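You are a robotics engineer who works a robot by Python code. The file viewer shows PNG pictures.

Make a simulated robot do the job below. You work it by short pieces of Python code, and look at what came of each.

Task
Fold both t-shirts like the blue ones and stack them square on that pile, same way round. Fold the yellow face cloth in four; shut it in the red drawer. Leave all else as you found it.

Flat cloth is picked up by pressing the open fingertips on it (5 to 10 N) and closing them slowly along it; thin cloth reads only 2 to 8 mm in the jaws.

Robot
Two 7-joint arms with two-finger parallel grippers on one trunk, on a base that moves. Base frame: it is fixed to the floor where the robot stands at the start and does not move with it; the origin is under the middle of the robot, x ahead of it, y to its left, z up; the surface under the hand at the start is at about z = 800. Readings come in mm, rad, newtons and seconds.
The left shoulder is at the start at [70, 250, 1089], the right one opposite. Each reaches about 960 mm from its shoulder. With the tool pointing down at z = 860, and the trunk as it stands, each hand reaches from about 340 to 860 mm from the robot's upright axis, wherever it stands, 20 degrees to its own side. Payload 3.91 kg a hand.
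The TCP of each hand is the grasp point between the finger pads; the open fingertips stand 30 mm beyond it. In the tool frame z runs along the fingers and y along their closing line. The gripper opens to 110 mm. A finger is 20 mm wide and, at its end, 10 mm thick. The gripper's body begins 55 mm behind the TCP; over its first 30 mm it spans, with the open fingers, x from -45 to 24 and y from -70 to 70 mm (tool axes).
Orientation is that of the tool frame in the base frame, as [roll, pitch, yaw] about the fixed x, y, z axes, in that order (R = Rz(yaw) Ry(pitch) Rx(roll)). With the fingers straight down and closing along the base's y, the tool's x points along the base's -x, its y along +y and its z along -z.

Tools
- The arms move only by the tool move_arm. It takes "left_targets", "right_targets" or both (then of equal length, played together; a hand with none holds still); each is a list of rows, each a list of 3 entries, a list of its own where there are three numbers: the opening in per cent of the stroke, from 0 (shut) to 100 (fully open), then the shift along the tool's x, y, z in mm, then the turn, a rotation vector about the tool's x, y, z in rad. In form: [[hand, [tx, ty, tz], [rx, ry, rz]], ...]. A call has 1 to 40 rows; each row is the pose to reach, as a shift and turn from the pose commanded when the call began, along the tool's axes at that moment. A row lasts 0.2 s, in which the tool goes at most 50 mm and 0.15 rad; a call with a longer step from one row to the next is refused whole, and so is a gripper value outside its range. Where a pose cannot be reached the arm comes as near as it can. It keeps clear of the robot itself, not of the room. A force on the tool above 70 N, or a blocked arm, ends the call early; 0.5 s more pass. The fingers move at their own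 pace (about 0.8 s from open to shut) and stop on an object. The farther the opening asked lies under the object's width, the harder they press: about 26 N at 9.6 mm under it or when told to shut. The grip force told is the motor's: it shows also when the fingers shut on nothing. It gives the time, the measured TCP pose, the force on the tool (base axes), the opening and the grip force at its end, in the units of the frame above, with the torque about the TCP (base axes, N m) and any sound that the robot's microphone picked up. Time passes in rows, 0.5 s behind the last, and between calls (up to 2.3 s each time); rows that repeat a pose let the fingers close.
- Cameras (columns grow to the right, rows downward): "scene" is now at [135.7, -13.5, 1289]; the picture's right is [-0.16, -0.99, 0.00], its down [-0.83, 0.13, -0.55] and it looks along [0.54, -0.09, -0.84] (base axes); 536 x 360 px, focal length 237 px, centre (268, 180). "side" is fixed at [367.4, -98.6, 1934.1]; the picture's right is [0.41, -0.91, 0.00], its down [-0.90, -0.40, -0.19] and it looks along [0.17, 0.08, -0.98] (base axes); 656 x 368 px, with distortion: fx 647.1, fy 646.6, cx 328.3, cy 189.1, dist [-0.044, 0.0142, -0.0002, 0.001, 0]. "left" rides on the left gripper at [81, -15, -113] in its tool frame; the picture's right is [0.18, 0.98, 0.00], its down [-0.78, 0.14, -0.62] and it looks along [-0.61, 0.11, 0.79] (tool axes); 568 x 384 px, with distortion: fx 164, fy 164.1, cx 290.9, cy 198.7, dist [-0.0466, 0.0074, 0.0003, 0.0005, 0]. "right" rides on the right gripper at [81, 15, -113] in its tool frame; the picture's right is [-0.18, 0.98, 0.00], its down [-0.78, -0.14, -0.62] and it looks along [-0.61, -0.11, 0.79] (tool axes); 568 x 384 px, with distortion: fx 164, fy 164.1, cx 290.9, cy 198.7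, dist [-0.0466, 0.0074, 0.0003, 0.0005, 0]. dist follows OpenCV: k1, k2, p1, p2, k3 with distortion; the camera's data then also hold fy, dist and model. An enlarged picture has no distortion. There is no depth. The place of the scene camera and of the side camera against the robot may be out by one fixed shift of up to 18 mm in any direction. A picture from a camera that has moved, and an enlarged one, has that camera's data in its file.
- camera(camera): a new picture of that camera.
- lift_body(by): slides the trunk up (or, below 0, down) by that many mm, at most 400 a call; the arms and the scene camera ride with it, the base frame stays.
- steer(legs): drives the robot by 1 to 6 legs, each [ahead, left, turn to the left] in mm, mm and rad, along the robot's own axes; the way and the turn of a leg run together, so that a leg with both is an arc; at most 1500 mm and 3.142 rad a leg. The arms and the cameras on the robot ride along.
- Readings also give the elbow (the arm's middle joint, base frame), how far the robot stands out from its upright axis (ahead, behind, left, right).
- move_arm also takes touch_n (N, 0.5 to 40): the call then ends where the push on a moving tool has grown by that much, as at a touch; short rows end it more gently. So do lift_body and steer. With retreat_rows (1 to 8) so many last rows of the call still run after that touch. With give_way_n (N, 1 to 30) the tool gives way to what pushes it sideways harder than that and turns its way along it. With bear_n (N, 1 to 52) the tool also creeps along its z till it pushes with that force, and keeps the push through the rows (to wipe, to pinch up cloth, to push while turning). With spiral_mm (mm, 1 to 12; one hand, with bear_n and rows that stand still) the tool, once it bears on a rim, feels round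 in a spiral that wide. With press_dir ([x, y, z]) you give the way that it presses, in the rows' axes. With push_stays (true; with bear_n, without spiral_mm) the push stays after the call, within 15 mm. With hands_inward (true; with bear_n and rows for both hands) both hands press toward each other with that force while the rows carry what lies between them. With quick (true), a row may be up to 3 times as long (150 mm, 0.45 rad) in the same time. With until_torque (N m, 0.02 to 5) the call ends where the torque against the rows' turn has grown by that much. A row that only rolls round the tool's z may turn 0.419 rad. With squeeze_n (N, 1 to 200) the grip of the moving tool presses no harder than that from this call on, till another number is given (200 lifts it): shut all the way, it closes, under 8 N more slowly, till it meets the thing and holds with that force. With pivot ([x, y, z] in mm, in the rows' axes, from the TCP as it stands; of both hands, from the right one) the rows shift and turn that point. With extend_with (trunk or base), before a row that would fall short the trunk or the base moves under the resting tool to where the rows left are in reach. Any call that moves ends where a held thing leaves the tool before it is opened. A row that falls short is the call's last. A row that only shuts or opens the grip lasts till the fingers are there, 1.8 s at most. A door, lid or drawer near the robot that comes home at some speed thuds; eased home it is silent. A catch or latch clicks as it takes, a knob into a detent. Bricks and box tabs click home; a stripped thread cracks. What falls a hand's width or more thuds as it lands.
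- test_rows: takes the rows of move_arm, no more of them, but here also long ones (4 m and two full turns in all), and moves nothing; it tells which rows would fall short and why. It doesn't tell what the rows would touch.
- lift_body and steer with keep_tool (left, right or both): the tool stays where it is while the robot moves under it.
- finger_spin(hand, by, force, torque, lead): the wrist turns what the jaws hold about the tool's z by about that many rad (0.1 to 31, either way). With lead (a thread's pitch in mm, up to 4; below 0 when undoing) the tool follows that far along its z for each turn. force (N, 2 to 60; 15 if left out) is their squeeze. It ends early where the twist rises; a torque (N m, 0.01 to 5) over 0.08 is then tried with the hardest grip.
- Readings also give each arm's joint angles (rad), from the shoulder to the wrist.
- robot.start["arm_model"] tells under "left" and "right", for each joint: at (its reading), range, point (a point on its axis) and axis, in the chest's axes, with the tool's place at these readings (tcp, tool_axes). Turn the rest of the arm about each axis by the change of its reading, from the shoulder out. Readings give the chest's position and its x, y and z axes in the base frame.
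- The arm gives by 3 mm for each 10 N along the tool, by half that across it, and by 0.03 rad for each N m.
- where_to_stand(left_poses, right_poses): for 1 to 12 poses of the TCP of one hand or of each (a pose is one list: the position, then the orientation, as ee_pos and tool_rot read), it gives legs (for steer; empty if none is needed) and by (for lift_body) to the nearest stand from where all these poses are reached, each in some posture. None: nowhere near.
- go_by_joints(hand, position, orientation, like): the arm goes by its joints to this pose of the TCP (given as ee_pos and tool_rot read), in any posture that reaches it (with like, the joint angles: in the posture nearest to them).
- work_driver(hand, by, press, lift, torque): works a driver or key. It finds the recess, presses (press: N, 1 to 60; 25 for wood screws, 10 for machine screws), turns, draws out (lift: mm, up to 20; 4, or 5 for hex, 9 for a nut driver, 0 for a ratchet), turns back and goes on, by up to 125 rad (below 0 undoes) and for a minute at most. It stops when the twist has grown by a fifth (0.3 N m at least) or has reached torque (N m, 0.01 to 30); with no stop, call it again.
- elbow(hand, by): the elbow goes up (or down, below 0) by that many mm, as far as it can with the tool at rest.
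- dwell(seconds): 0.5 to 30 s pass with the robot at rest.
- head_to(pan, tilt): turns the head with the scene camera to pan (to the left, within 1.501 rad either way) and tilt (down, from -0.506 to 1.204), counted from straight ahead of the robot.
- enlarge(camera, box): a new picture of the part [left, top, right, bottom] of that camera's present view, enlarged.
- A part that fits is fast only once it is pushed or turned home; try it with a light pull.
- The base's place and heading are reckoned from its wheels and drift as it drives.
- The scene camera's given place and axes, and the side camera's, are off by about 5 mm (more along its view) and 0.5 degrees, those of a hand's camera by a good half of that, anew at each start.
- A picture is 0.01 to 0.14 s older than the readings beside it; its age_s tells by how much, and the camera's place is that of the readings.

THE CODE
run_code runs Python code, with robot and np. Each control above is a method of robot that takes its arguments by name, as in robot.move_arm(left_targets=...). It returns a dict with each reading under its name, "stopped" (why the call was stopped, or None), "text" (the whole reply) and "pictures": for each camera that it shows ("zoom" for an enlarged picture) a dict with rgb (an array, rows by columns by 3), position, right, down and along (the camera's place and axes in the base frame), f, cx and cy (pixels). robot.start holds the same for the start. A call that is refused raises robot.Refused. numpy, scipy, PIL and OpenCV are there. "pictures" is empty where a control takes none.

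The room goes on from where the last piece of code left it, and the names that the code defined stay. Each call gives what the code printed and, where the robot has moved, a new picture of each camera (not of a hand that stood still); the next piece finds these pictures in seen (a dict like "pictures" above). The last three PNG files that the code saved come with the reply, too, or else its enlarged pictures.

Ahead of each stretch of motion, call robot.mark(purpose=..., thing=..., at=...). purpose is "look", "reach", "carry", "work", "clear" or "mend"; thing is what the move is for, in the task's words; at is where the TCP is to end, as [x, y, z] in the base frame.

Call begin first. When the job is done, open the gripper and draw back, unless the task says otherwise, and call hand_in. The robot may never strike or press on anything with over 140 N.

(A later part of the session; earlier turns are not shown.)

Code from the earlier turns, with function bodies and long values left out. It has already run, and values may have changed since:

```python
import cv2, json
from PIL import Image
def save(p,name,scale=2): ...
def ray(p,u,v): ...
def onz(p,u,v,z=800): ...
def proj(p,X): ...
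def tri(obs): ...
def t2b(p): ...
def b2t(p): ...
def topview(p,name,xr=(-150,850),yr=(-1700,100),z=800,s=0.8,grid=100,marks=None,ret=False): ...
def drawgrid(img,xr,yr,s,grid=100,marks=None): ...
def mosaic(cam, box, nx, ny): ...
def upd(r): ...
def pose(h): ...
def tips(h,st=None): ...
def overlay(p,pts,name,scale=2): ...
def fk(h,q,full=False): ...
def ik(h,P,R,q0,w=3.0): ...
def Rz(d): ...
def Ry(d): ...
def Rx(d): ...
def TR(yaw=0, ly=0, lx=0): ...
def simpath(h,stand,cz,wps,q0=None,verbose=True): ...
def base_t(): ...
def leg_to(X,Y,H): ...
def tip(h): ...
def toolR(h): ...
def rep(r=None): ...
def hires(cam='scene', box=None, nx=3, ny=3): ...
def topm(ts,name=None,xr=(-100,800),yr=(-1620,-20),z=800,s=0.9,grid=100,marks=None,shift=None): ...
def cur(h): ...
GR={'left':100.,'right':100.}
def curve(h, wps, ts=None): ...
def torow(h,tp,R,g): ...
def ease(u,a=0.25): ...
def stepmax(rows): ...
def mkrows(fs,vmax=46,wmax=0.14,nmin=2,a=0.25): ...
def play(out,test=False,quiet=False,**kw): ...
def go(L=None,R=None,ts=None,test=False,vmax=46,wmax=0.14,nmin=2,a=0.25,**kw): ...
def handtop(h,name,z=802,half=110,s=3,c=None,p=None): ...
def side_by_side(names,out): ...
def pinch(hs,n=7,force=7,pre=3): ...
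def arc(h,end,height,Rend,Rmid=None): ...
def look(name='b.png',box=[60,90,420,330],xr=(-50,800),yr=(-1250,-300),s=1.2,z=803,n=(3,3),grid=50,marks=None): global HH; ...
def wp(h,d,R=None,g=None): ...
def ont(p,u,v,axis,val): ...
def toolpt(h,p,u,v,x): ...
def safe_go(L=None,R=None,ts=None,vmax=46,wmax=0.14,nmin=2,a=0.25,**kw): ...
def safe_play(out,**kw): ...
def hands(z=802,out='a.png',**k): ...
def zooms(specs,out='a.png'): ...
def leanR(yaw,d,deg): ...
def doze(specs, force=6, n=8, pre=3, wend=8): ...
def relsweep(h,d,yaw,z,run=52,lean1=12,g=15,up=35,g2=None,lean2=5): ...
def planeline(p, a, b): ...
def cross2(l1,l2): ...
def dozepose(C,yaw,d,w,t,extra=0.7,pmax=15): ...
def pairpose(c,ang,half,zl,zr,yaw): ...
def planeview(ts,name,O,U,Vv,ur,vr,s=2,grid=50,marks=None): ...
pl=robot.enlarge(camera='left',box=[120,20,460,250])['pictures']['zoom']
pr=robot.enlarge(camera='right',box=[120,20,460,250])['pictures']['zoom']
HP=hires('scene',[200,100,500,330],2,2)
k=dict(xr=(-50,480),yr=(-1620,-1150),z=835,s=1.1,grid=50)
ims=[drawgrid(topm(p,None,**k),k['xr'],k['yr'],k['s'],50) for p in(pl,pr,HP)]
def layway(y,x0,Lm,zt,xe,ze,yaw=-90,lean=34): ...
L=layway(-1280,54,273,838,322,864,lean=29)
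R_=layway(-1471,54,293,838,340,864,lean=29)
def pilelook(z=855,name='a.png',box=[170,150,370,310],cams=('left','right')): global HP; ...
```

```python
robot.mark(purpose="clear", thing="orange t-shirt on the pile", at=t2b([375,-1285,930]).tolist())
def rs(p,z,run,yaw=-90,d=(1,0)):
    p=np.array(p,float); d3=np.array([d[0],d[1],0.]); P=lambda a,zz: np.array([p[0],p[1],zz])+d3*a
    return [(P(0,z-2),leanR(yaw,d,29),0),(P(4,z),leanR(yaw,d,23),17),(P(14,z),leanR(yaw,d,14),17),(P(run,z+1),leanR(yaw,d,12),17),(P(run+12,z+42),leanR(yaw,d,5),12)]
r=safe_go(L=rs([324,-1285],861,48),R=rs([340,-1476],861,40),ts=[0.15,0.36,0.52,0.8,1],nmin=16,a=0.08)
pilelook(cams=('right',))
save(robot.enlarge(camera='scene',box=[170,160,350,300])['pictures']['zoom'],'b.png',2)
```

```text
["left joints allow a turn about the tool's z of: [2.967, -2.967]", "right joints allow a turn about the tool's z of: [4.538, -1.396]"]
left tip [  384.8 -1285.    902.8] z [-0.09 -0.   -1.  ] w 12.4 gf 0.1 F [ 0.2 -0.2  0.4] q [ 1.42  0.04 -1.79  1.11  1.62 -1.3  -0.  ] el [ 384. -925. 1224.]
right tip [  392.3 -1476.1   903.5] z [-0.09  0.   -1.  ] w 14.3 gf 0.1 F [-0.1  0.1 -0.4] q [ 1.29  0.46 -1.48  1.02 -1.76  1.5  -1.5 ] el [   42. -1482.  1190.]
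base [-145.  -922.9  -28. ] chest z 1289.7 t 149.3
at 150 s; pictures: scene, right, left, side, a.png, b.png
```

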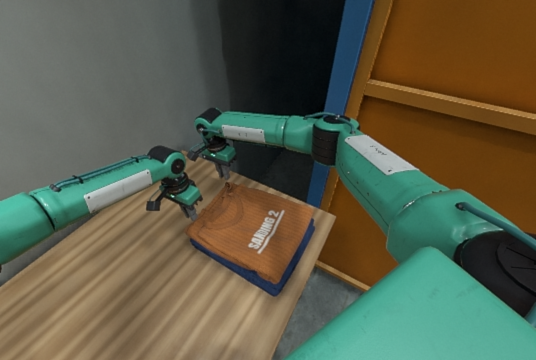

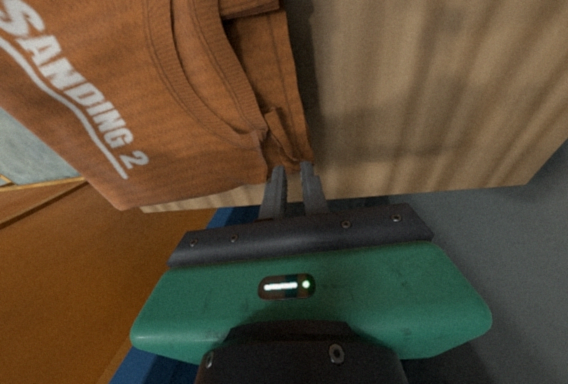

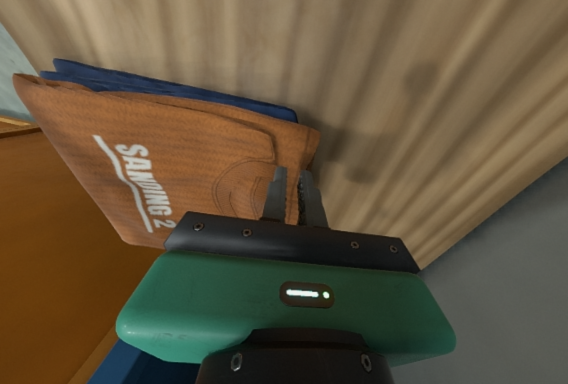

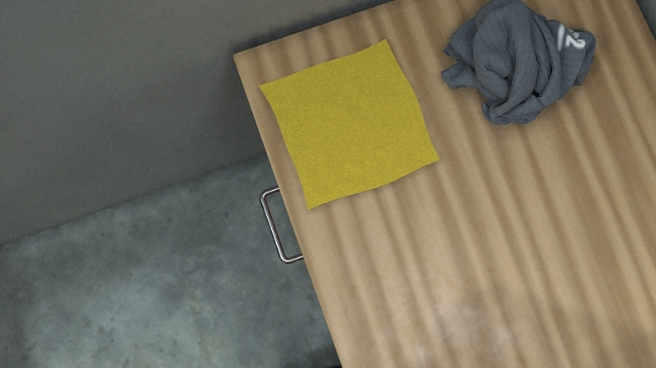

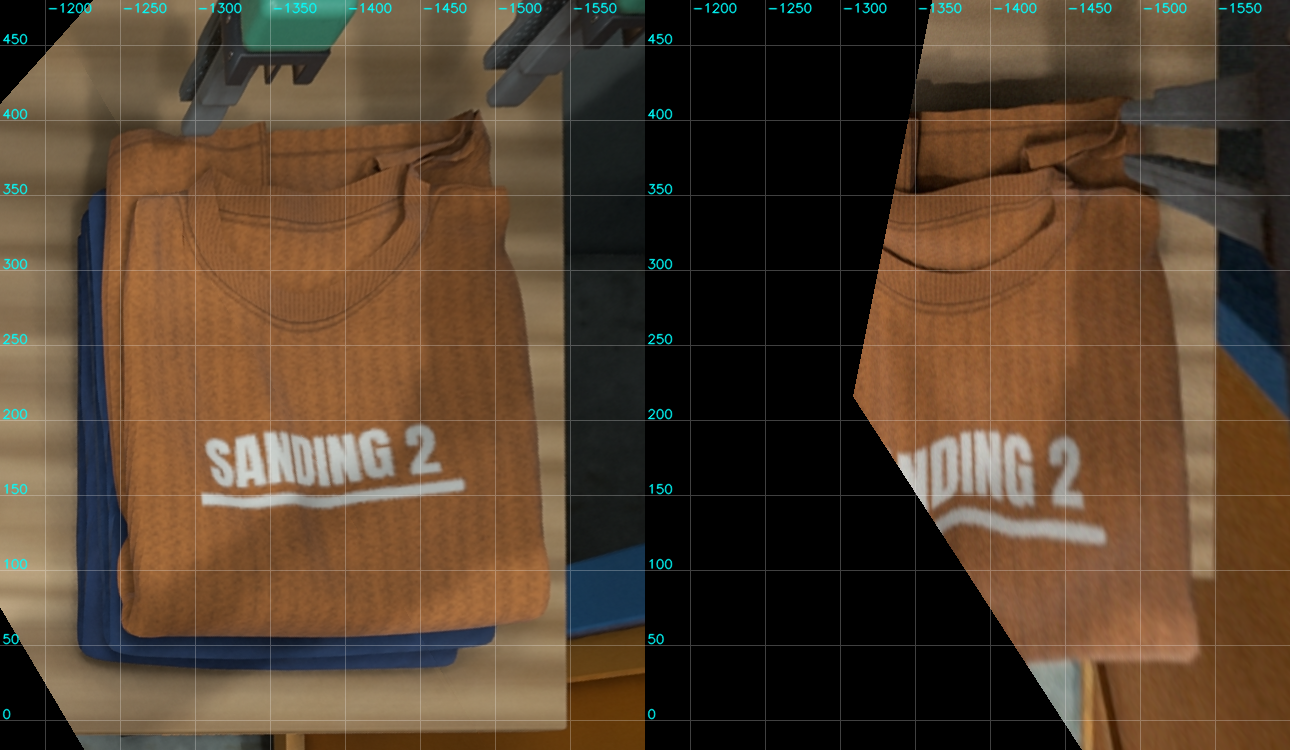

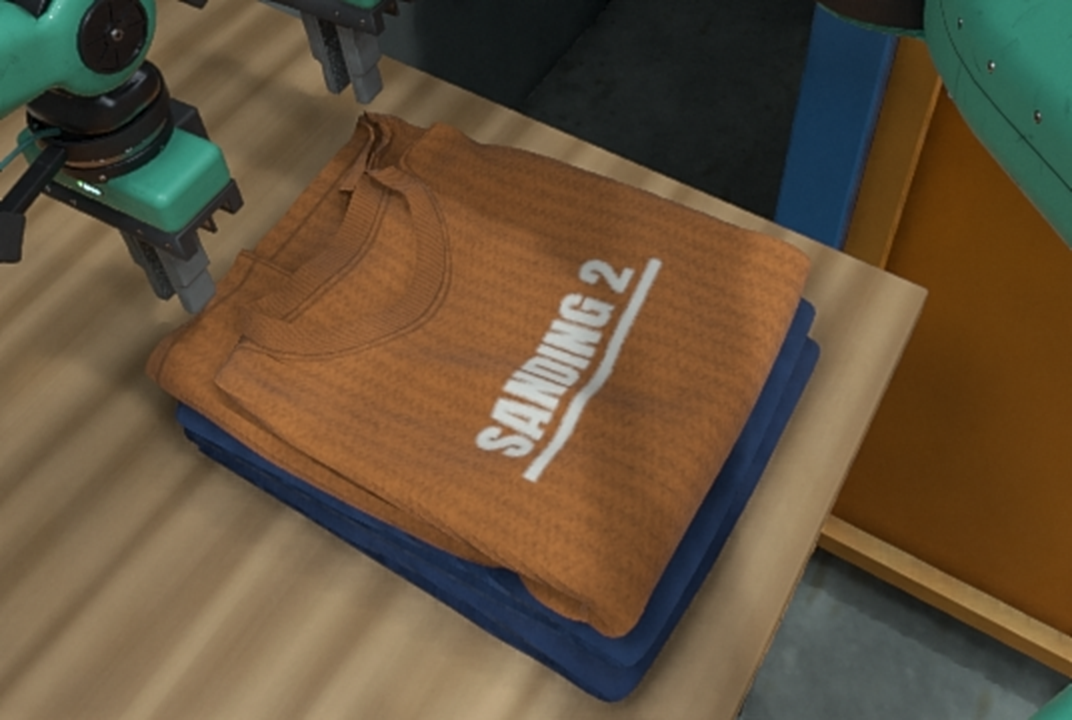

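```python
pl=robot.enlarge(camera='left',box=[0,30,340,260])['pictures']['zoom']; pr=robot.enlarge(camera='right',box=[0,0,340,230])['pictures']['zoom']
save(pl,'a.png',2.2); save(pr,'b.png',2.2)
```

```text
at 150 s; pictures: a.png, b.png
```

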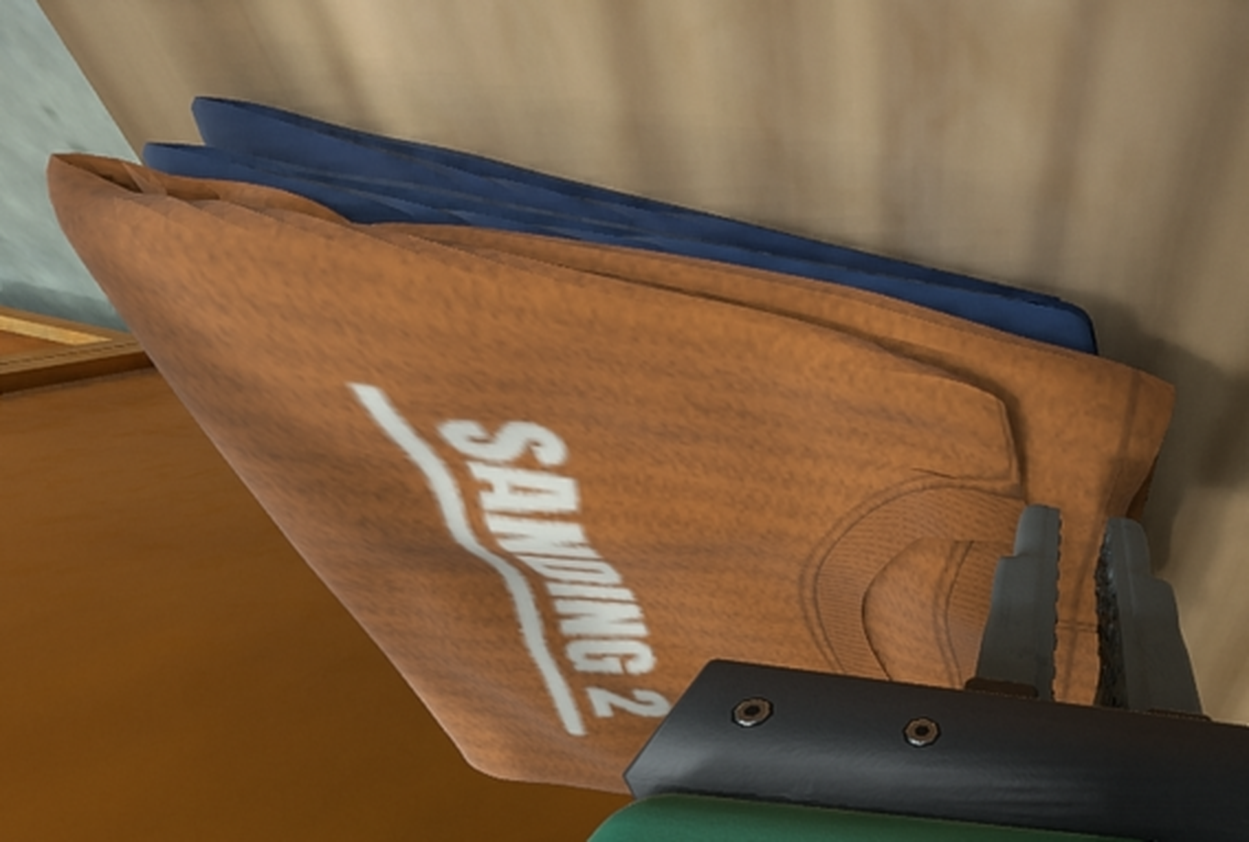

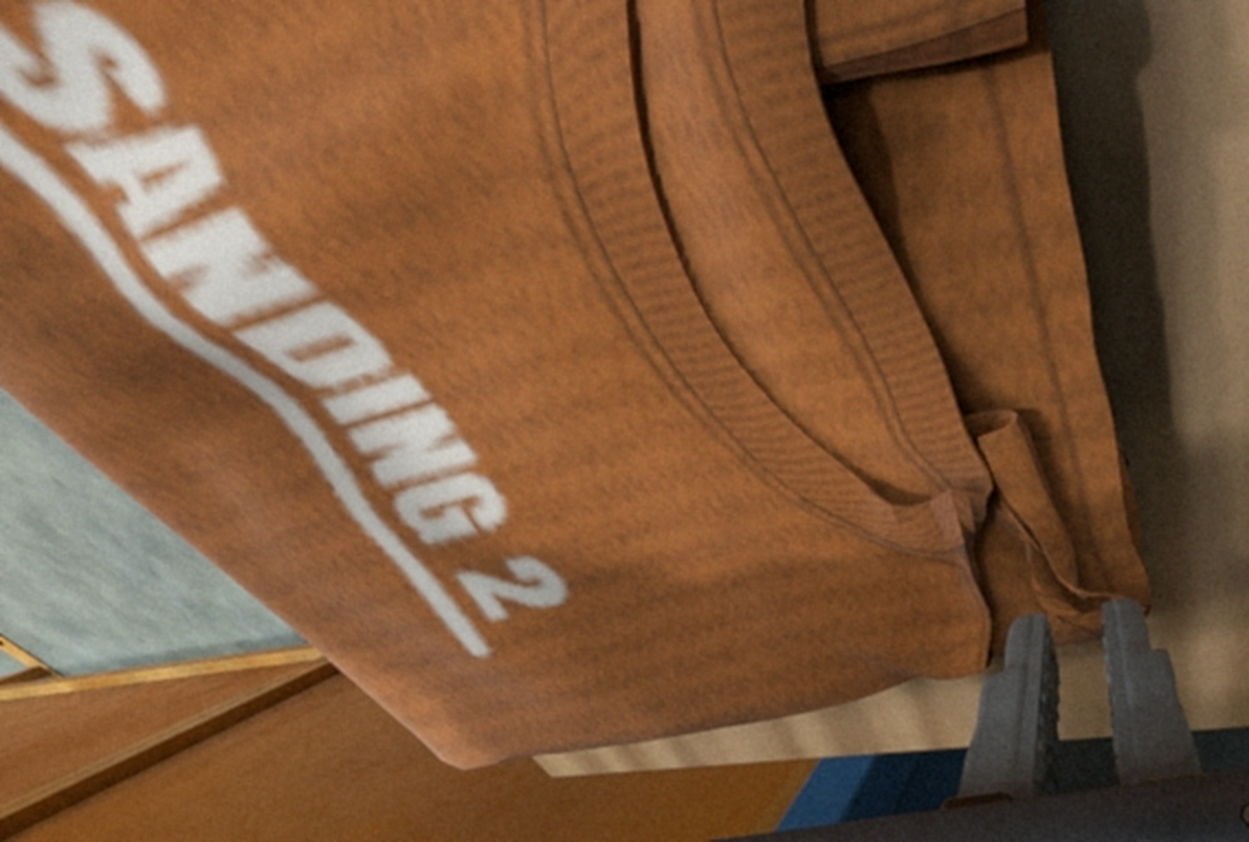

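```python
k=dict(xr=(250,450),yr=(-1540,-1220),z=850,s=2,grid=20)
Image.fromarray(np.hstack([drawgrid(topm(p,None,**k),k['xr'],k['yr'],k['s'],20) for p in(pl,pr)])).save('c.png')
robot.mark(purpose="work", thing="orange t-shirt, draw shoulders over the hem", at=t2b([372,-1280,880]).tolist())
safe_go(L=[([345,-1281,885],TR(-90),0),([337,-1281,856],TR(-90),0)],R=[([345,-1476,888],TR(-90),0),([337,-1476,858],TR(-90),0)],nmin=6,quiet=True)
def dragrows(h,d,n=6,pre=3):
    p,R,_=cur(h); d=np.array(d,float)
    return [torow(h,p,R,GR[h])]*pre+[torow(h,p+d*ease((i+1)/n),R,GR[h]) for i in range(n)]
r=safe_play({'left':dragrows('left',[34,-3,0]),'right':dragrows('right',[32,-3,0])},bear_n=2)
r=safe_go(L=[wp('left',[0,0,35],g=0),wp('left',[0,30,90],g=30)],R=[wp('right',[0,0,35],g=0),wp('right',[0,30,90],g=30)],nmin=5)
pilelook(cams=('left',))
save(robot.enlarge(camera='scene',box=[170,160,350,300])['pictures']['zoom'],'b.png',2)
```

```text
["left joints allow a turn about the tool's z of: [2.967, -2.967]", "right joints allow a turn about the tool's z of: [4.538, -1.571]"]
left tip [  369.6 -1283.9   853.3] z [-0.  0. -1.] w 0.0 gf 20.1 F [ 0.1 -0.4  0.8] q [ 1.37  0.   -1.86  1.13  1.5  -1.22  0.08] el [ 374. -933. 1203.]
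right tip [  367.9 -1479.2   850.2] z [ 0. -0. -1.] w 0.0 gf 20.6 F [-0.2  0.4  0.1] q [ 1.2   0.55 -1.48  1.14 -1.82  1.34 -1.45] el [    5. -1499.  1162.]
base [-145.  -922.9  -28. ] chest z 1288.3 t 153.7
["left joints allow a turn about the tool's z of: [3.142, -2.793]", "right joints allow a turn about the tool's z of: [4.363, -1.571]"]
left tip [  369.8 -1253.    942.9] z [-0.  0. -1.] w 33.2 gf 0.1 F [-0.2 -0.5  0.8] q [ 1.51  0.13 -1.81  1.37  1.56 -1.32  0.16] el [ 404. -893. 1258.]
right tip [  367.6 -1448.2   940.8] z [ 0.  0. -1.] w 33.0 gf 0.1 F [-0.   0.3 -0.1] q [ 1.3   0.59 -1.45  1.32 -1.78  1.48 -1.33] el [ 1.000e+00 -1.514e+03  1.200e+03]
base [-145.  -922.9  -28. ] chest z 1287.1 t 155.1
at 155 s; pictures: scene, right, left, side, c.png, a.png, b.png
```

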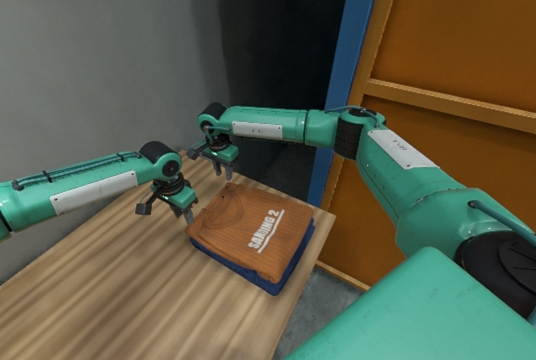

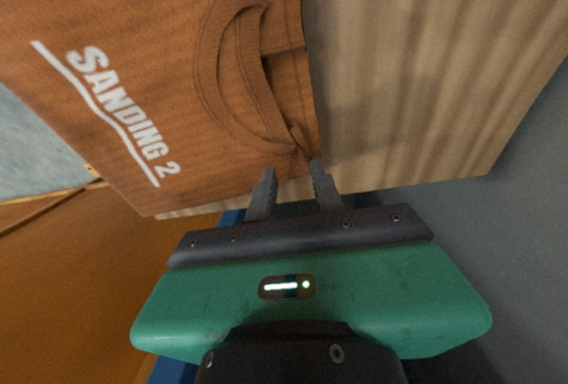

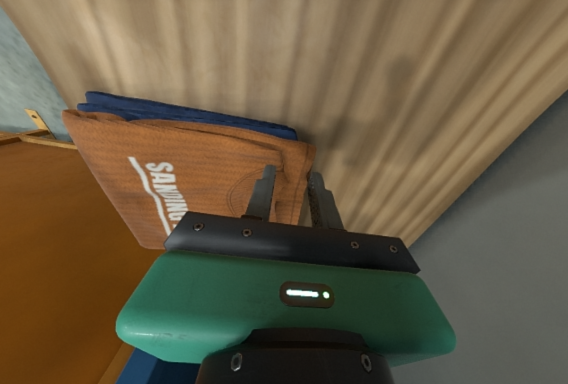

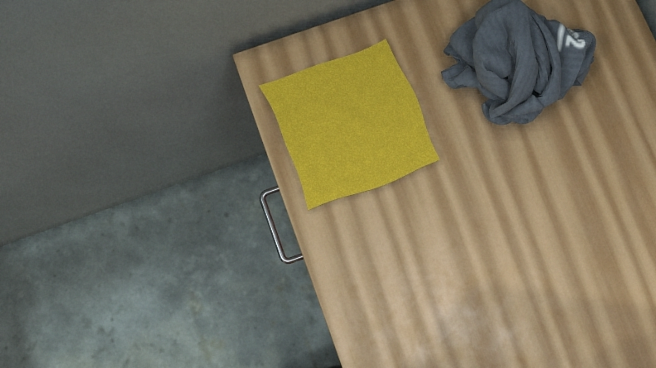

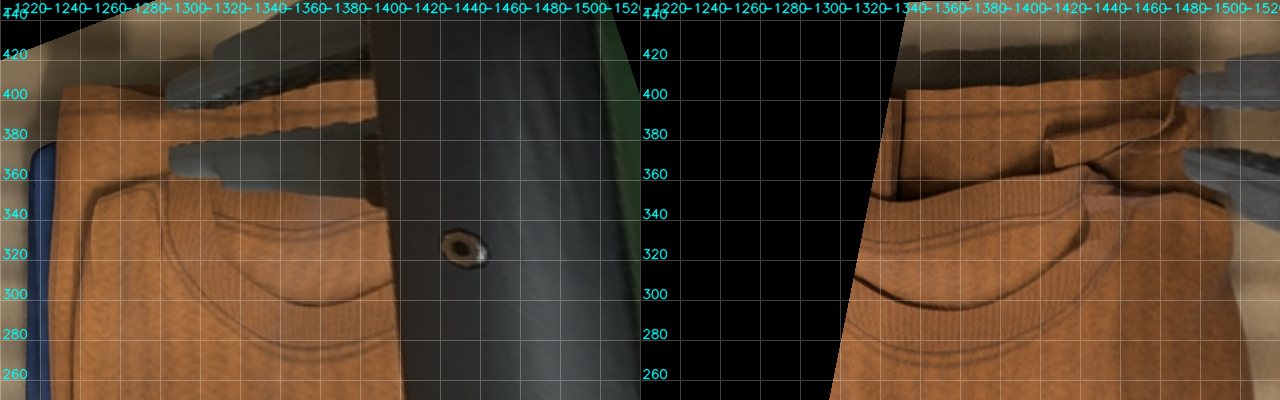

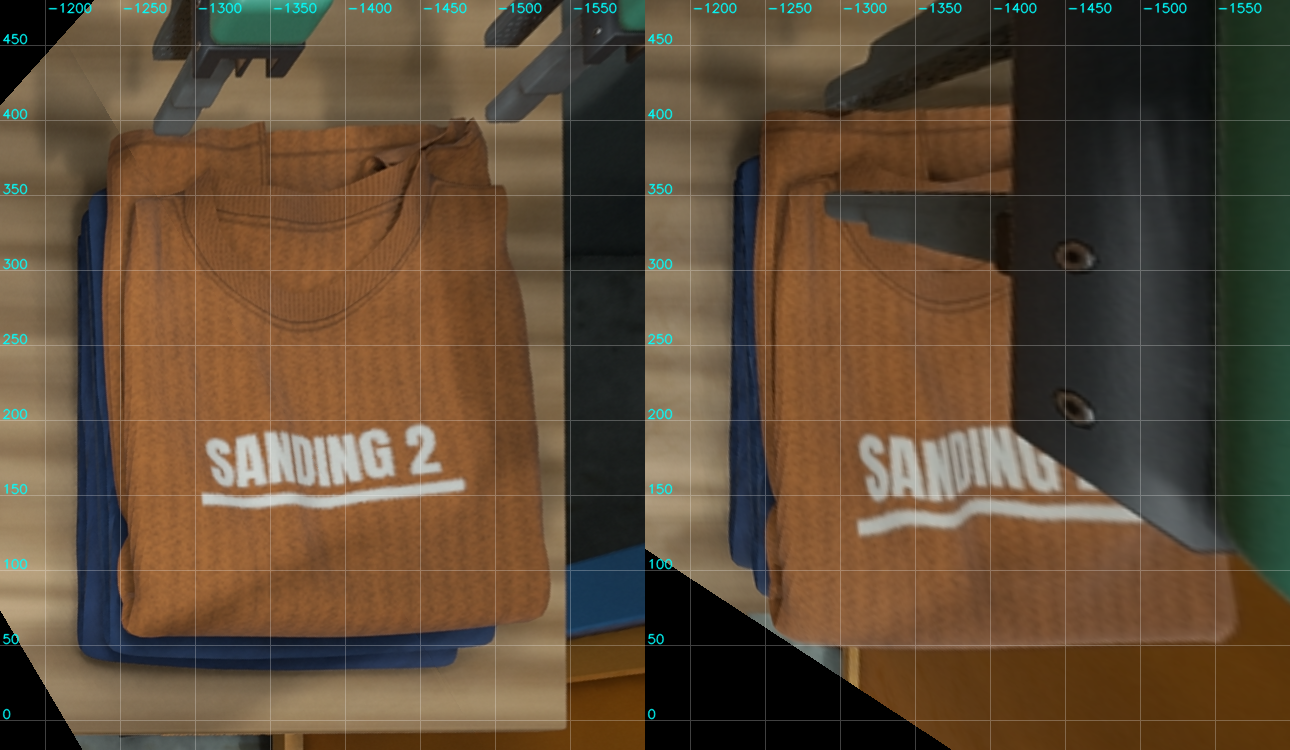

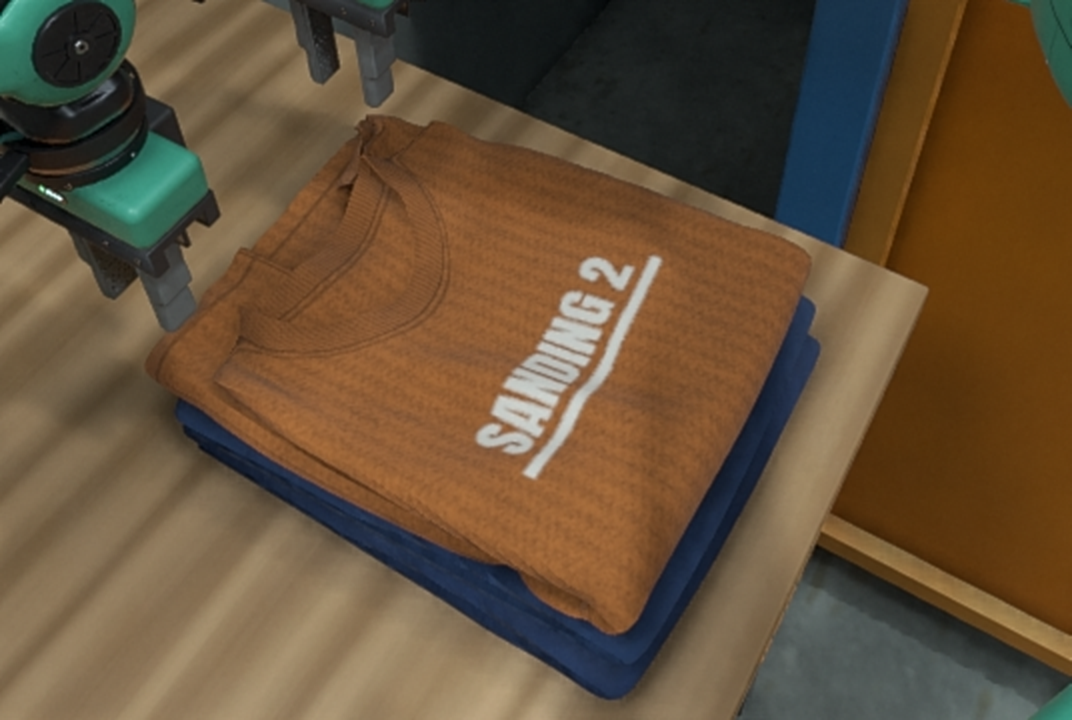

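```python
robot.mark(purpose="mend", thing="orange t-shirt, draw shoulders over the hem", at=t2b([368,-1280,868]).tolist())
safe_go(L=[([340,-1276,890],TR(-90),0),([334,-1278,851],TR(-90),0)],R=[([340,-1472,890],TR(-90),0),([334,-1474,849],TR(-90),0)],nmin=6,quiet=True)
r=go(L=[wp('left',[0,0,-25])],R=[wp('right',[0,0,-25])],nmin=6,a=0.01,touch_n=2)
```

```text
STOPPED stopped in row 2 (left hand): the force on the tool changed by as much as was asked; the commanded pose now lies on the row's line, as far along as the tool got
["left joints allow a turn about the tool's z of: [3.142, -2.793]", "right joints allow a turn about the tool's z of: [4.538, -1.571]", "stopped in row 2 (left hand): the force on the tool changed by as much as was asked; the commanded pose now lies on the row's line, as far along as the tool got"]
left tip [  334.  -1278.8   850.5] z [ 0. -0. -1.] w 0.0 gf 20.5 F [ 0.6 -0.6  3.2] q [ 1.37  0.01 -1.87  1.24  1.46 -1.22  0.19] el [ 376. -931. 1202.]
right tip [  334.1 -1475.3   848. ] z [ 0. -0. -1.] w 0.0 gf 20.5 F [0.1 0.  2.3] q [ 1.18  0.63 -1.49  1.28 -1.84  1.33 -1.39] el [  -26. -1517.  1162.]
base [-145.  -922.9  -28. ] chest z 1287.5 t 157.9
at 158 s; pictures: scene, right, left, side
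```

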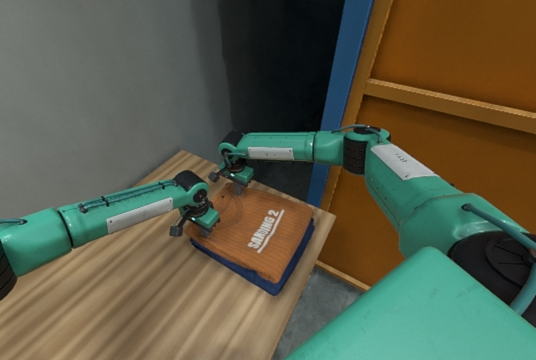

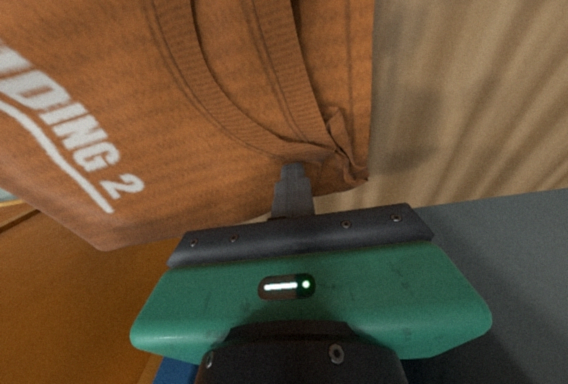

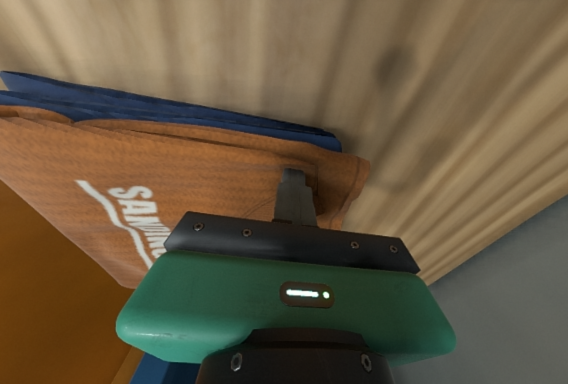

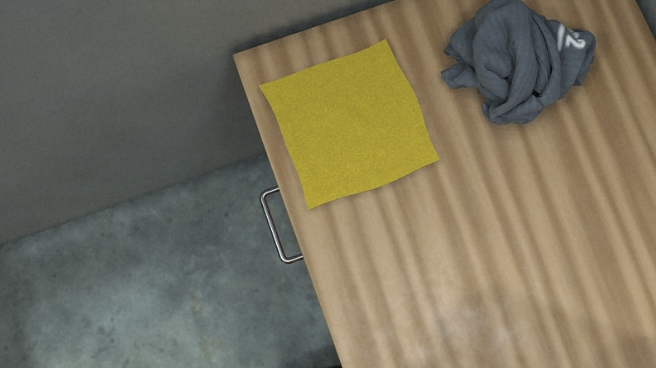

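```python
r=safe_play({'left':dragrows('left',[33,-3,-1],n=8,pre=1),'right':dragrows('right',[32,-3,-1],n=8,pre=1)},bear_n=3)
zooms([('left',[120,40,460,270]),('right',[120,40,460,270])],'c.png')
```

```text
["left joints allow a turn about the tool's z of: [2.967, -2.967]", "right joints allow a turn about the tool's z of: [4.538, -1.571]"]
left tip [  366.4 -1281.8   849.5] z [ 0. -0. -1.] w 0.0 gf 20.2 F [-1.1 -0.4  1.8] q [ 1.36  0.01 -1.85  1.15  1.48 -1.22  0.09] el [ 376. -930. 1198.]
right tip [  365.4 -1478.    846. ] z [ 0. -0. -1.] w 0.0 gf 20.3 F [-2.2  0.5  2.7] q [ 1.19  0.55 -1.48  1.14 -1.83  1.33 -1.44] el [    4. -1499.  1160.]
base [-145.  -922.9  -28. ] chest z 1287.5 t 160.3
at 161 s; pictures: scene, right, left, side, c.png
```

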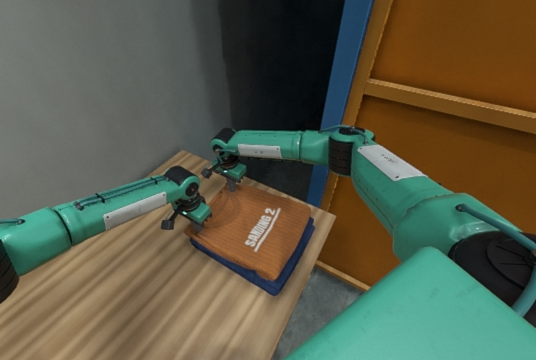

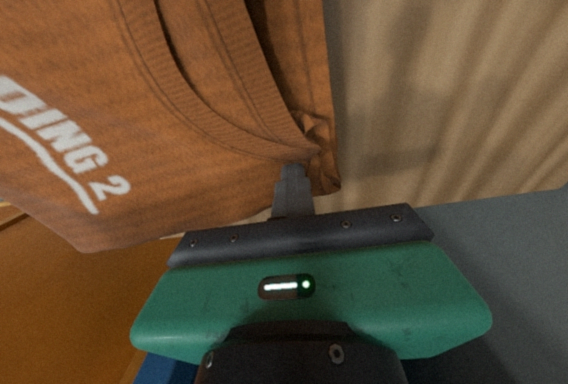

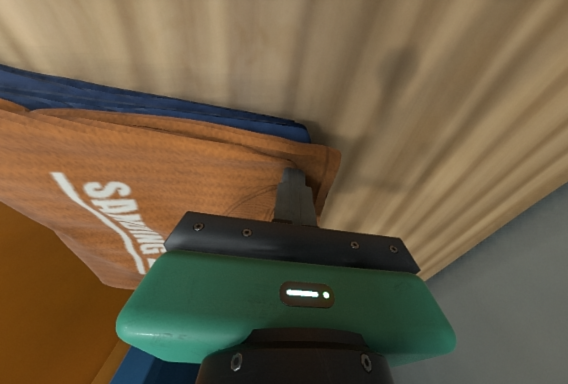

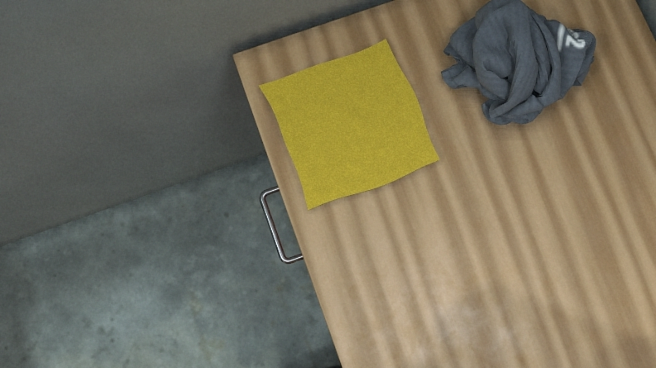

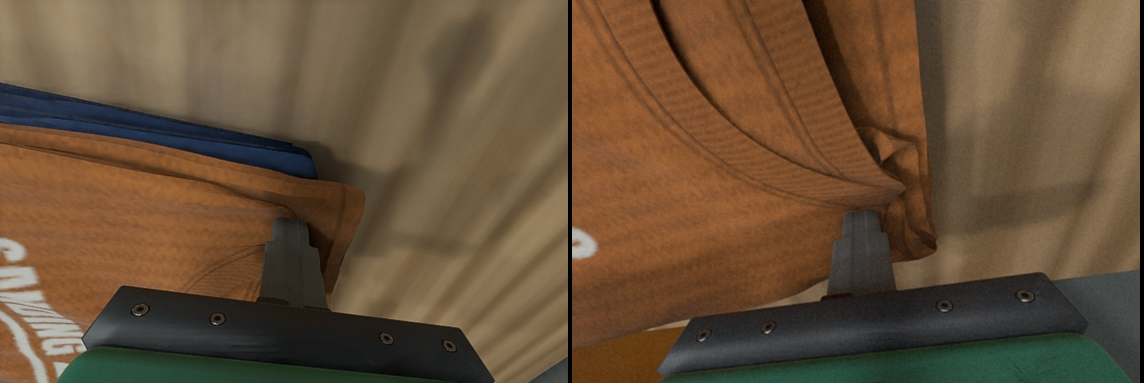

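```python
robot.mark(purpose="clear", thing="orange t-shirt on the pile", at=t2b([380,-1080,1030]).tolist())
r=safe_go(L=[wp('left',[0,0,40],g=0),([420,-1050,1010],TR(-70),60)],R=[wp('right',[0,0,40],g=0),([330,-1400,1040],TR(-70),60)],ts=[0.25,1],nmin=8)
pilelook(cams=('right',))
save(robot.enlarge(camera='scene',box=[170,160,350,300])['pictures']['zoom'],'b.png',2)
G0=hires('side',[430,0,610,135],2,2); _=topm(G0,'c.png',xr=(300,700),yr=(-380,0),z=830,s=3,grid=50)
```

```text
["left joints allow a turn about the tool's z of: [3.316, -2.443]", "right joints allow a turn about the tool's z of: [4.538, -1.396]"]
left tip [  420.6 -1049.3  1009.1] z [-0. -0. -1.] w 66.8 gf 0.1 F [-0.3 -0.3  0.5] q [ 1.64  0.66 -1.8   1.86  1.57 -1.37  0.45] el [ 434. -683. 1304.]
right tip [  331.6 -1398.5  1038.8] z [ 0. -0. -1.] w 67.0 gf 0.0 F [ 0.1  0.1 -0.2] q [ 1.42  0.66 -1.42  1.59 -1.7   1.63 -1.48] el [  -17. -1532.  1242.]
base [-145.  -922.9  -28. ] chest z 1286.8 t 164.2
at 164 s; pictures: scene, right, left, side, a.png, b.png, c.png
```

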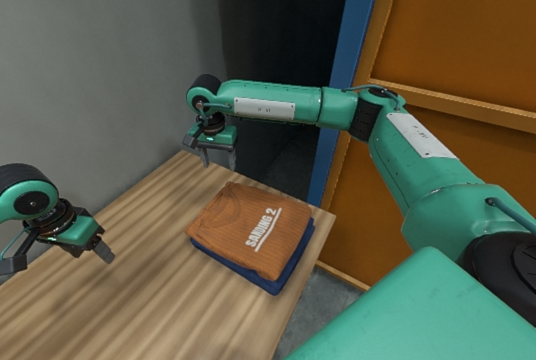

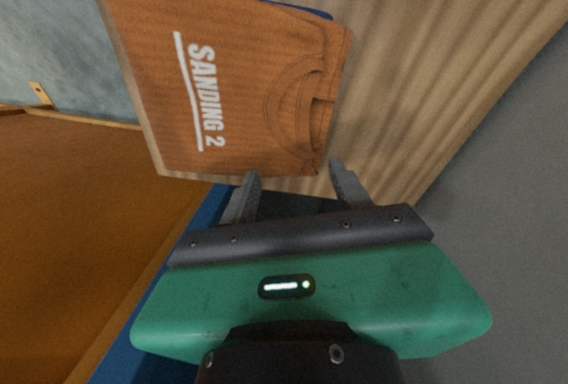

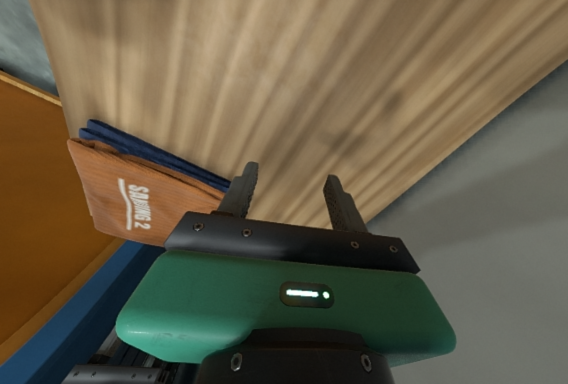

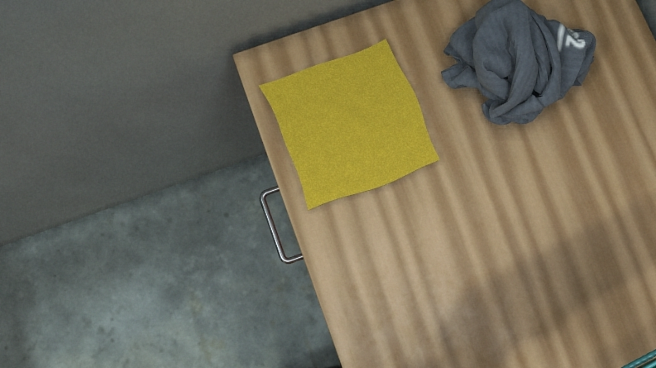

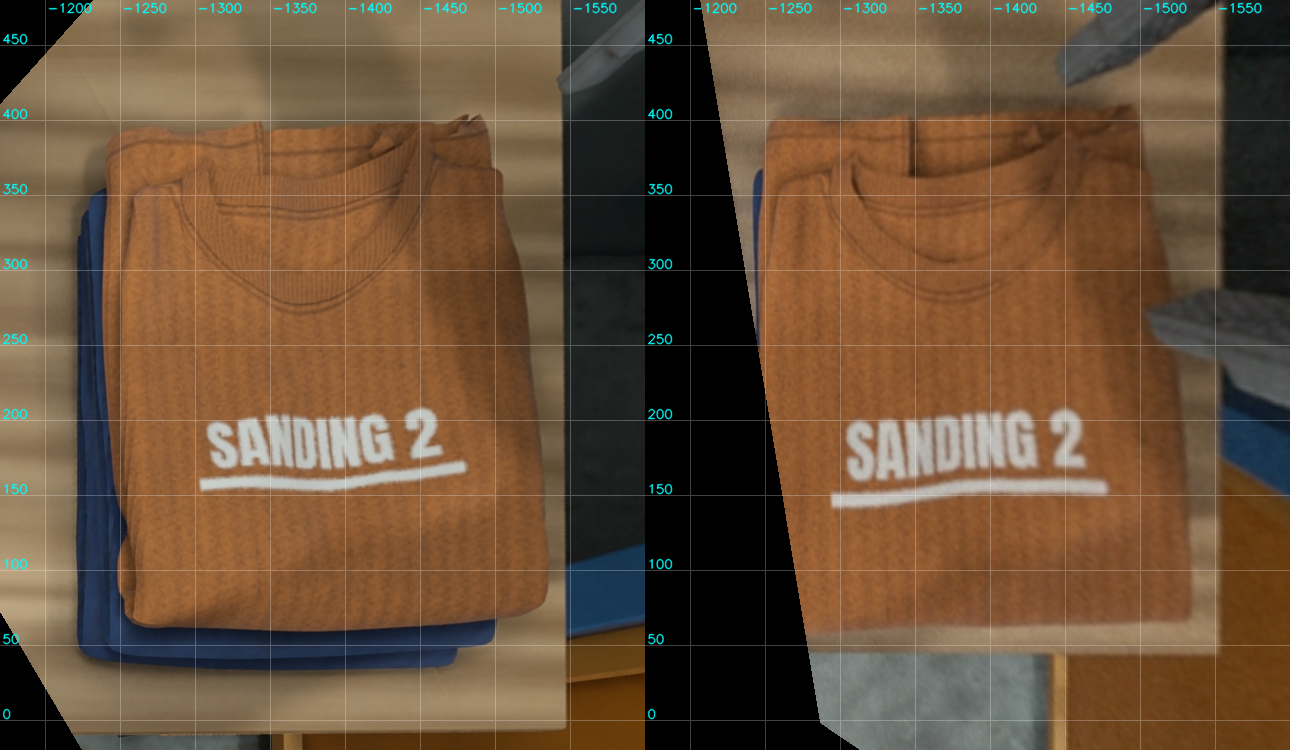

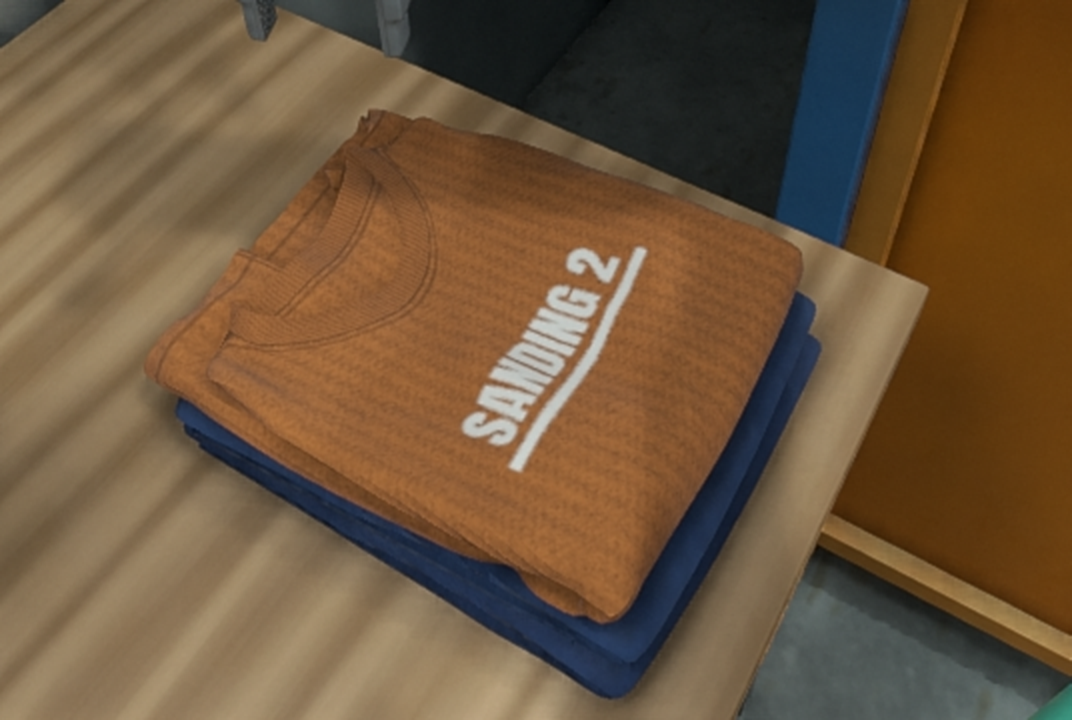

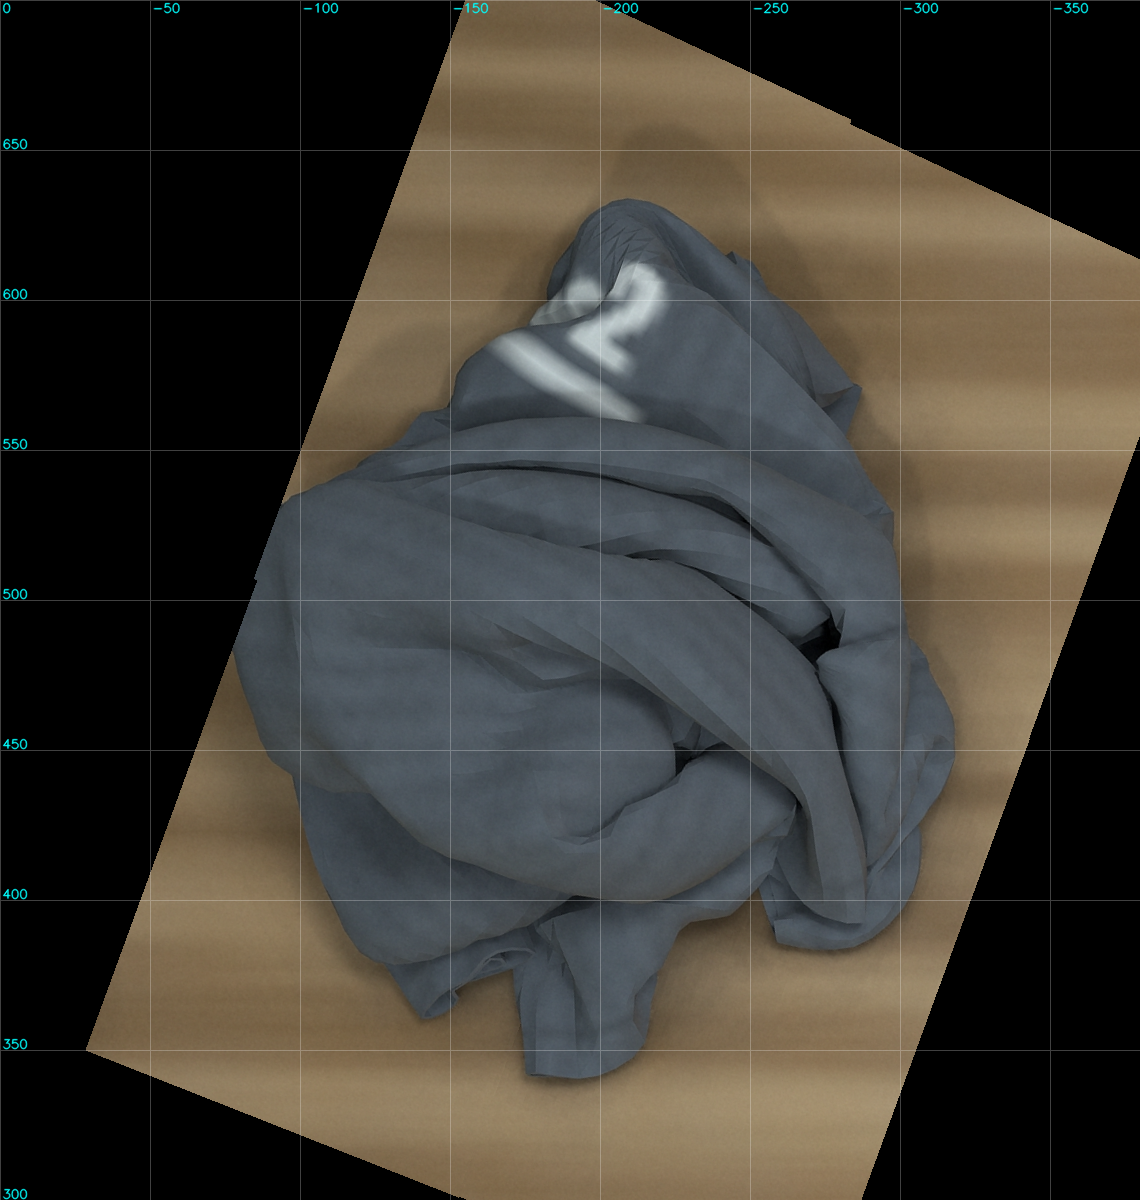

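```python
robot.mark(purpose="reach", thing="grey t-shirt", at=t2b([420,-500,1010]).tolist())
rep(robot.steer(legs=[leg_to(-140,-720,4)]))
upd(robot.head_to(pan=0.6,tilt=0.8))
def enh(img,name,scale=1,lo=1,hi=99.5,mask=True):
    img=np.asarray(img).astype(np.uint8)
    if scale!=1: img=cv2.resize(img,None,fx=scale,fy=scale,interpolation=cv2.INTER_CUBIC)
    lab=cv2.cvtColor(img,cv2.COLOR_RGB2LAB); Lc=cv2.GaussianBlur(lab[...,0],(0,0),0.8)
    lab[...,0]=cv2.createCLAHE(clipLimit=3.5,tileGridSize=(5,5)).apply(Lc)
    out=cv2.cvtColor(lab,cv2.COLOR_LAB2RGB)
    if name: Image.fromarray(out).save(name)
    return out
def stitch(cam,box,nx=2,ny=2,scale=None):
    # sharp picture of a box as one virtual camera
    ts=mosaic(cam,box,nx,ny); p0=robot.enlarge(camera=cam,box=[float(b) for b in box])['pictures']['zoom']
    k=scale or nx; p=dict(p0); h_,w_=p0['rgb'].shape[:2]; p['f']=p0['f']*k; p['cx']=p0['cx']*k; p['cy']=p0['cy']*k
    if 'fy' in p: p['fy']=p0['fy']*k
    uu,vv=np.meshgrid(np.arange(int(w_*k))+0.5,np.arange(int(h_*k))+0.5)
    B=p['position']+1000*(((uu-p['cx'])/p['f'])[...,None]*p['right']+((vv-p['cy'])/p.get('fy',p['f']))[...,None]*p['down']+p['along'])
    out=cv2.resize(np.asarray(p0['rgb']).astype(np.uint8),(uu.shape[1],uu.shape[0])); best=np.zeros(uu.shape)
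    for q in ts:
        uv=np.nan_to_num(proj(q,B),nan=-10).astype(np.float32); hq,wq=q['rgb'].shape[:2]
        m=np.minimum(np.minimum(uv[...,0],wq-uv[...,0]),np.minimum(uv[...,1],hq-uv[...,1]))
        img=cv2.remap(np.ascontiguousarray(q['rgb']).astype(np.uint8),uv[...,0]-0.5,uv[...,1]-0.5,cv2.INTER_LINEAR,borderMode=cv2.BORDER_REPLICATE)
        kk=m>best; out[kk]=img[kk]; best[kk]=m[kk]
    p['rgb']=out; return p
def boxof(cam,pts,pad=8):
    p=robot.camera(camera=cam)['pictures'][cam]; uv=proj(p,t2b(pts)); h_,w_=p['rgb'].shape[:2]
    return [max(0,np.nanmin(uv[:,0])-pad),max(0,np.nanmin(uv[:,1])-pad),min(w_,np.nanmax(uv[:,0])+pad),min(h_,np.nanmax(uv[:,1])+pad)]
heap=[[340,-190,800],[630,-210,880],[500,-80,900],[450,-315,800],[380,-120,800]]
gs=stitch('scene',boxof('scene',heap)); enh(gs['rgb'],'a.png',1.3)
gl=stitch('left',boxof('left',heap)); enh(gl['rgb'],'b.png',1.2)
```

```text
left tip [ 405.7 -524.7 1009.2] z [-0. -0. -1.] w 66.8 gf 0.0 F [ 0.2 -0.4  0.7] q [ 1.64  0.66 -1.8   1.86  1.57 -1.37  0.45] el [ 222. -209. 1304.]
right tip [ 516.  -868.5 1039.4] z [ 0. -0. -1.] w 67.0 gf 0.0 F [-0.1  0.2  0. ] q [ 1.42  0.66 -1.42  1.59 -1.69  1.63 -1.48] el [  291. -1168.  1242.]
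base [-137.  -717.8    4.2] chest z 1286.8 t 166.6
at 168 s; pictures: scene, right, left, side, a.png, b.png
```

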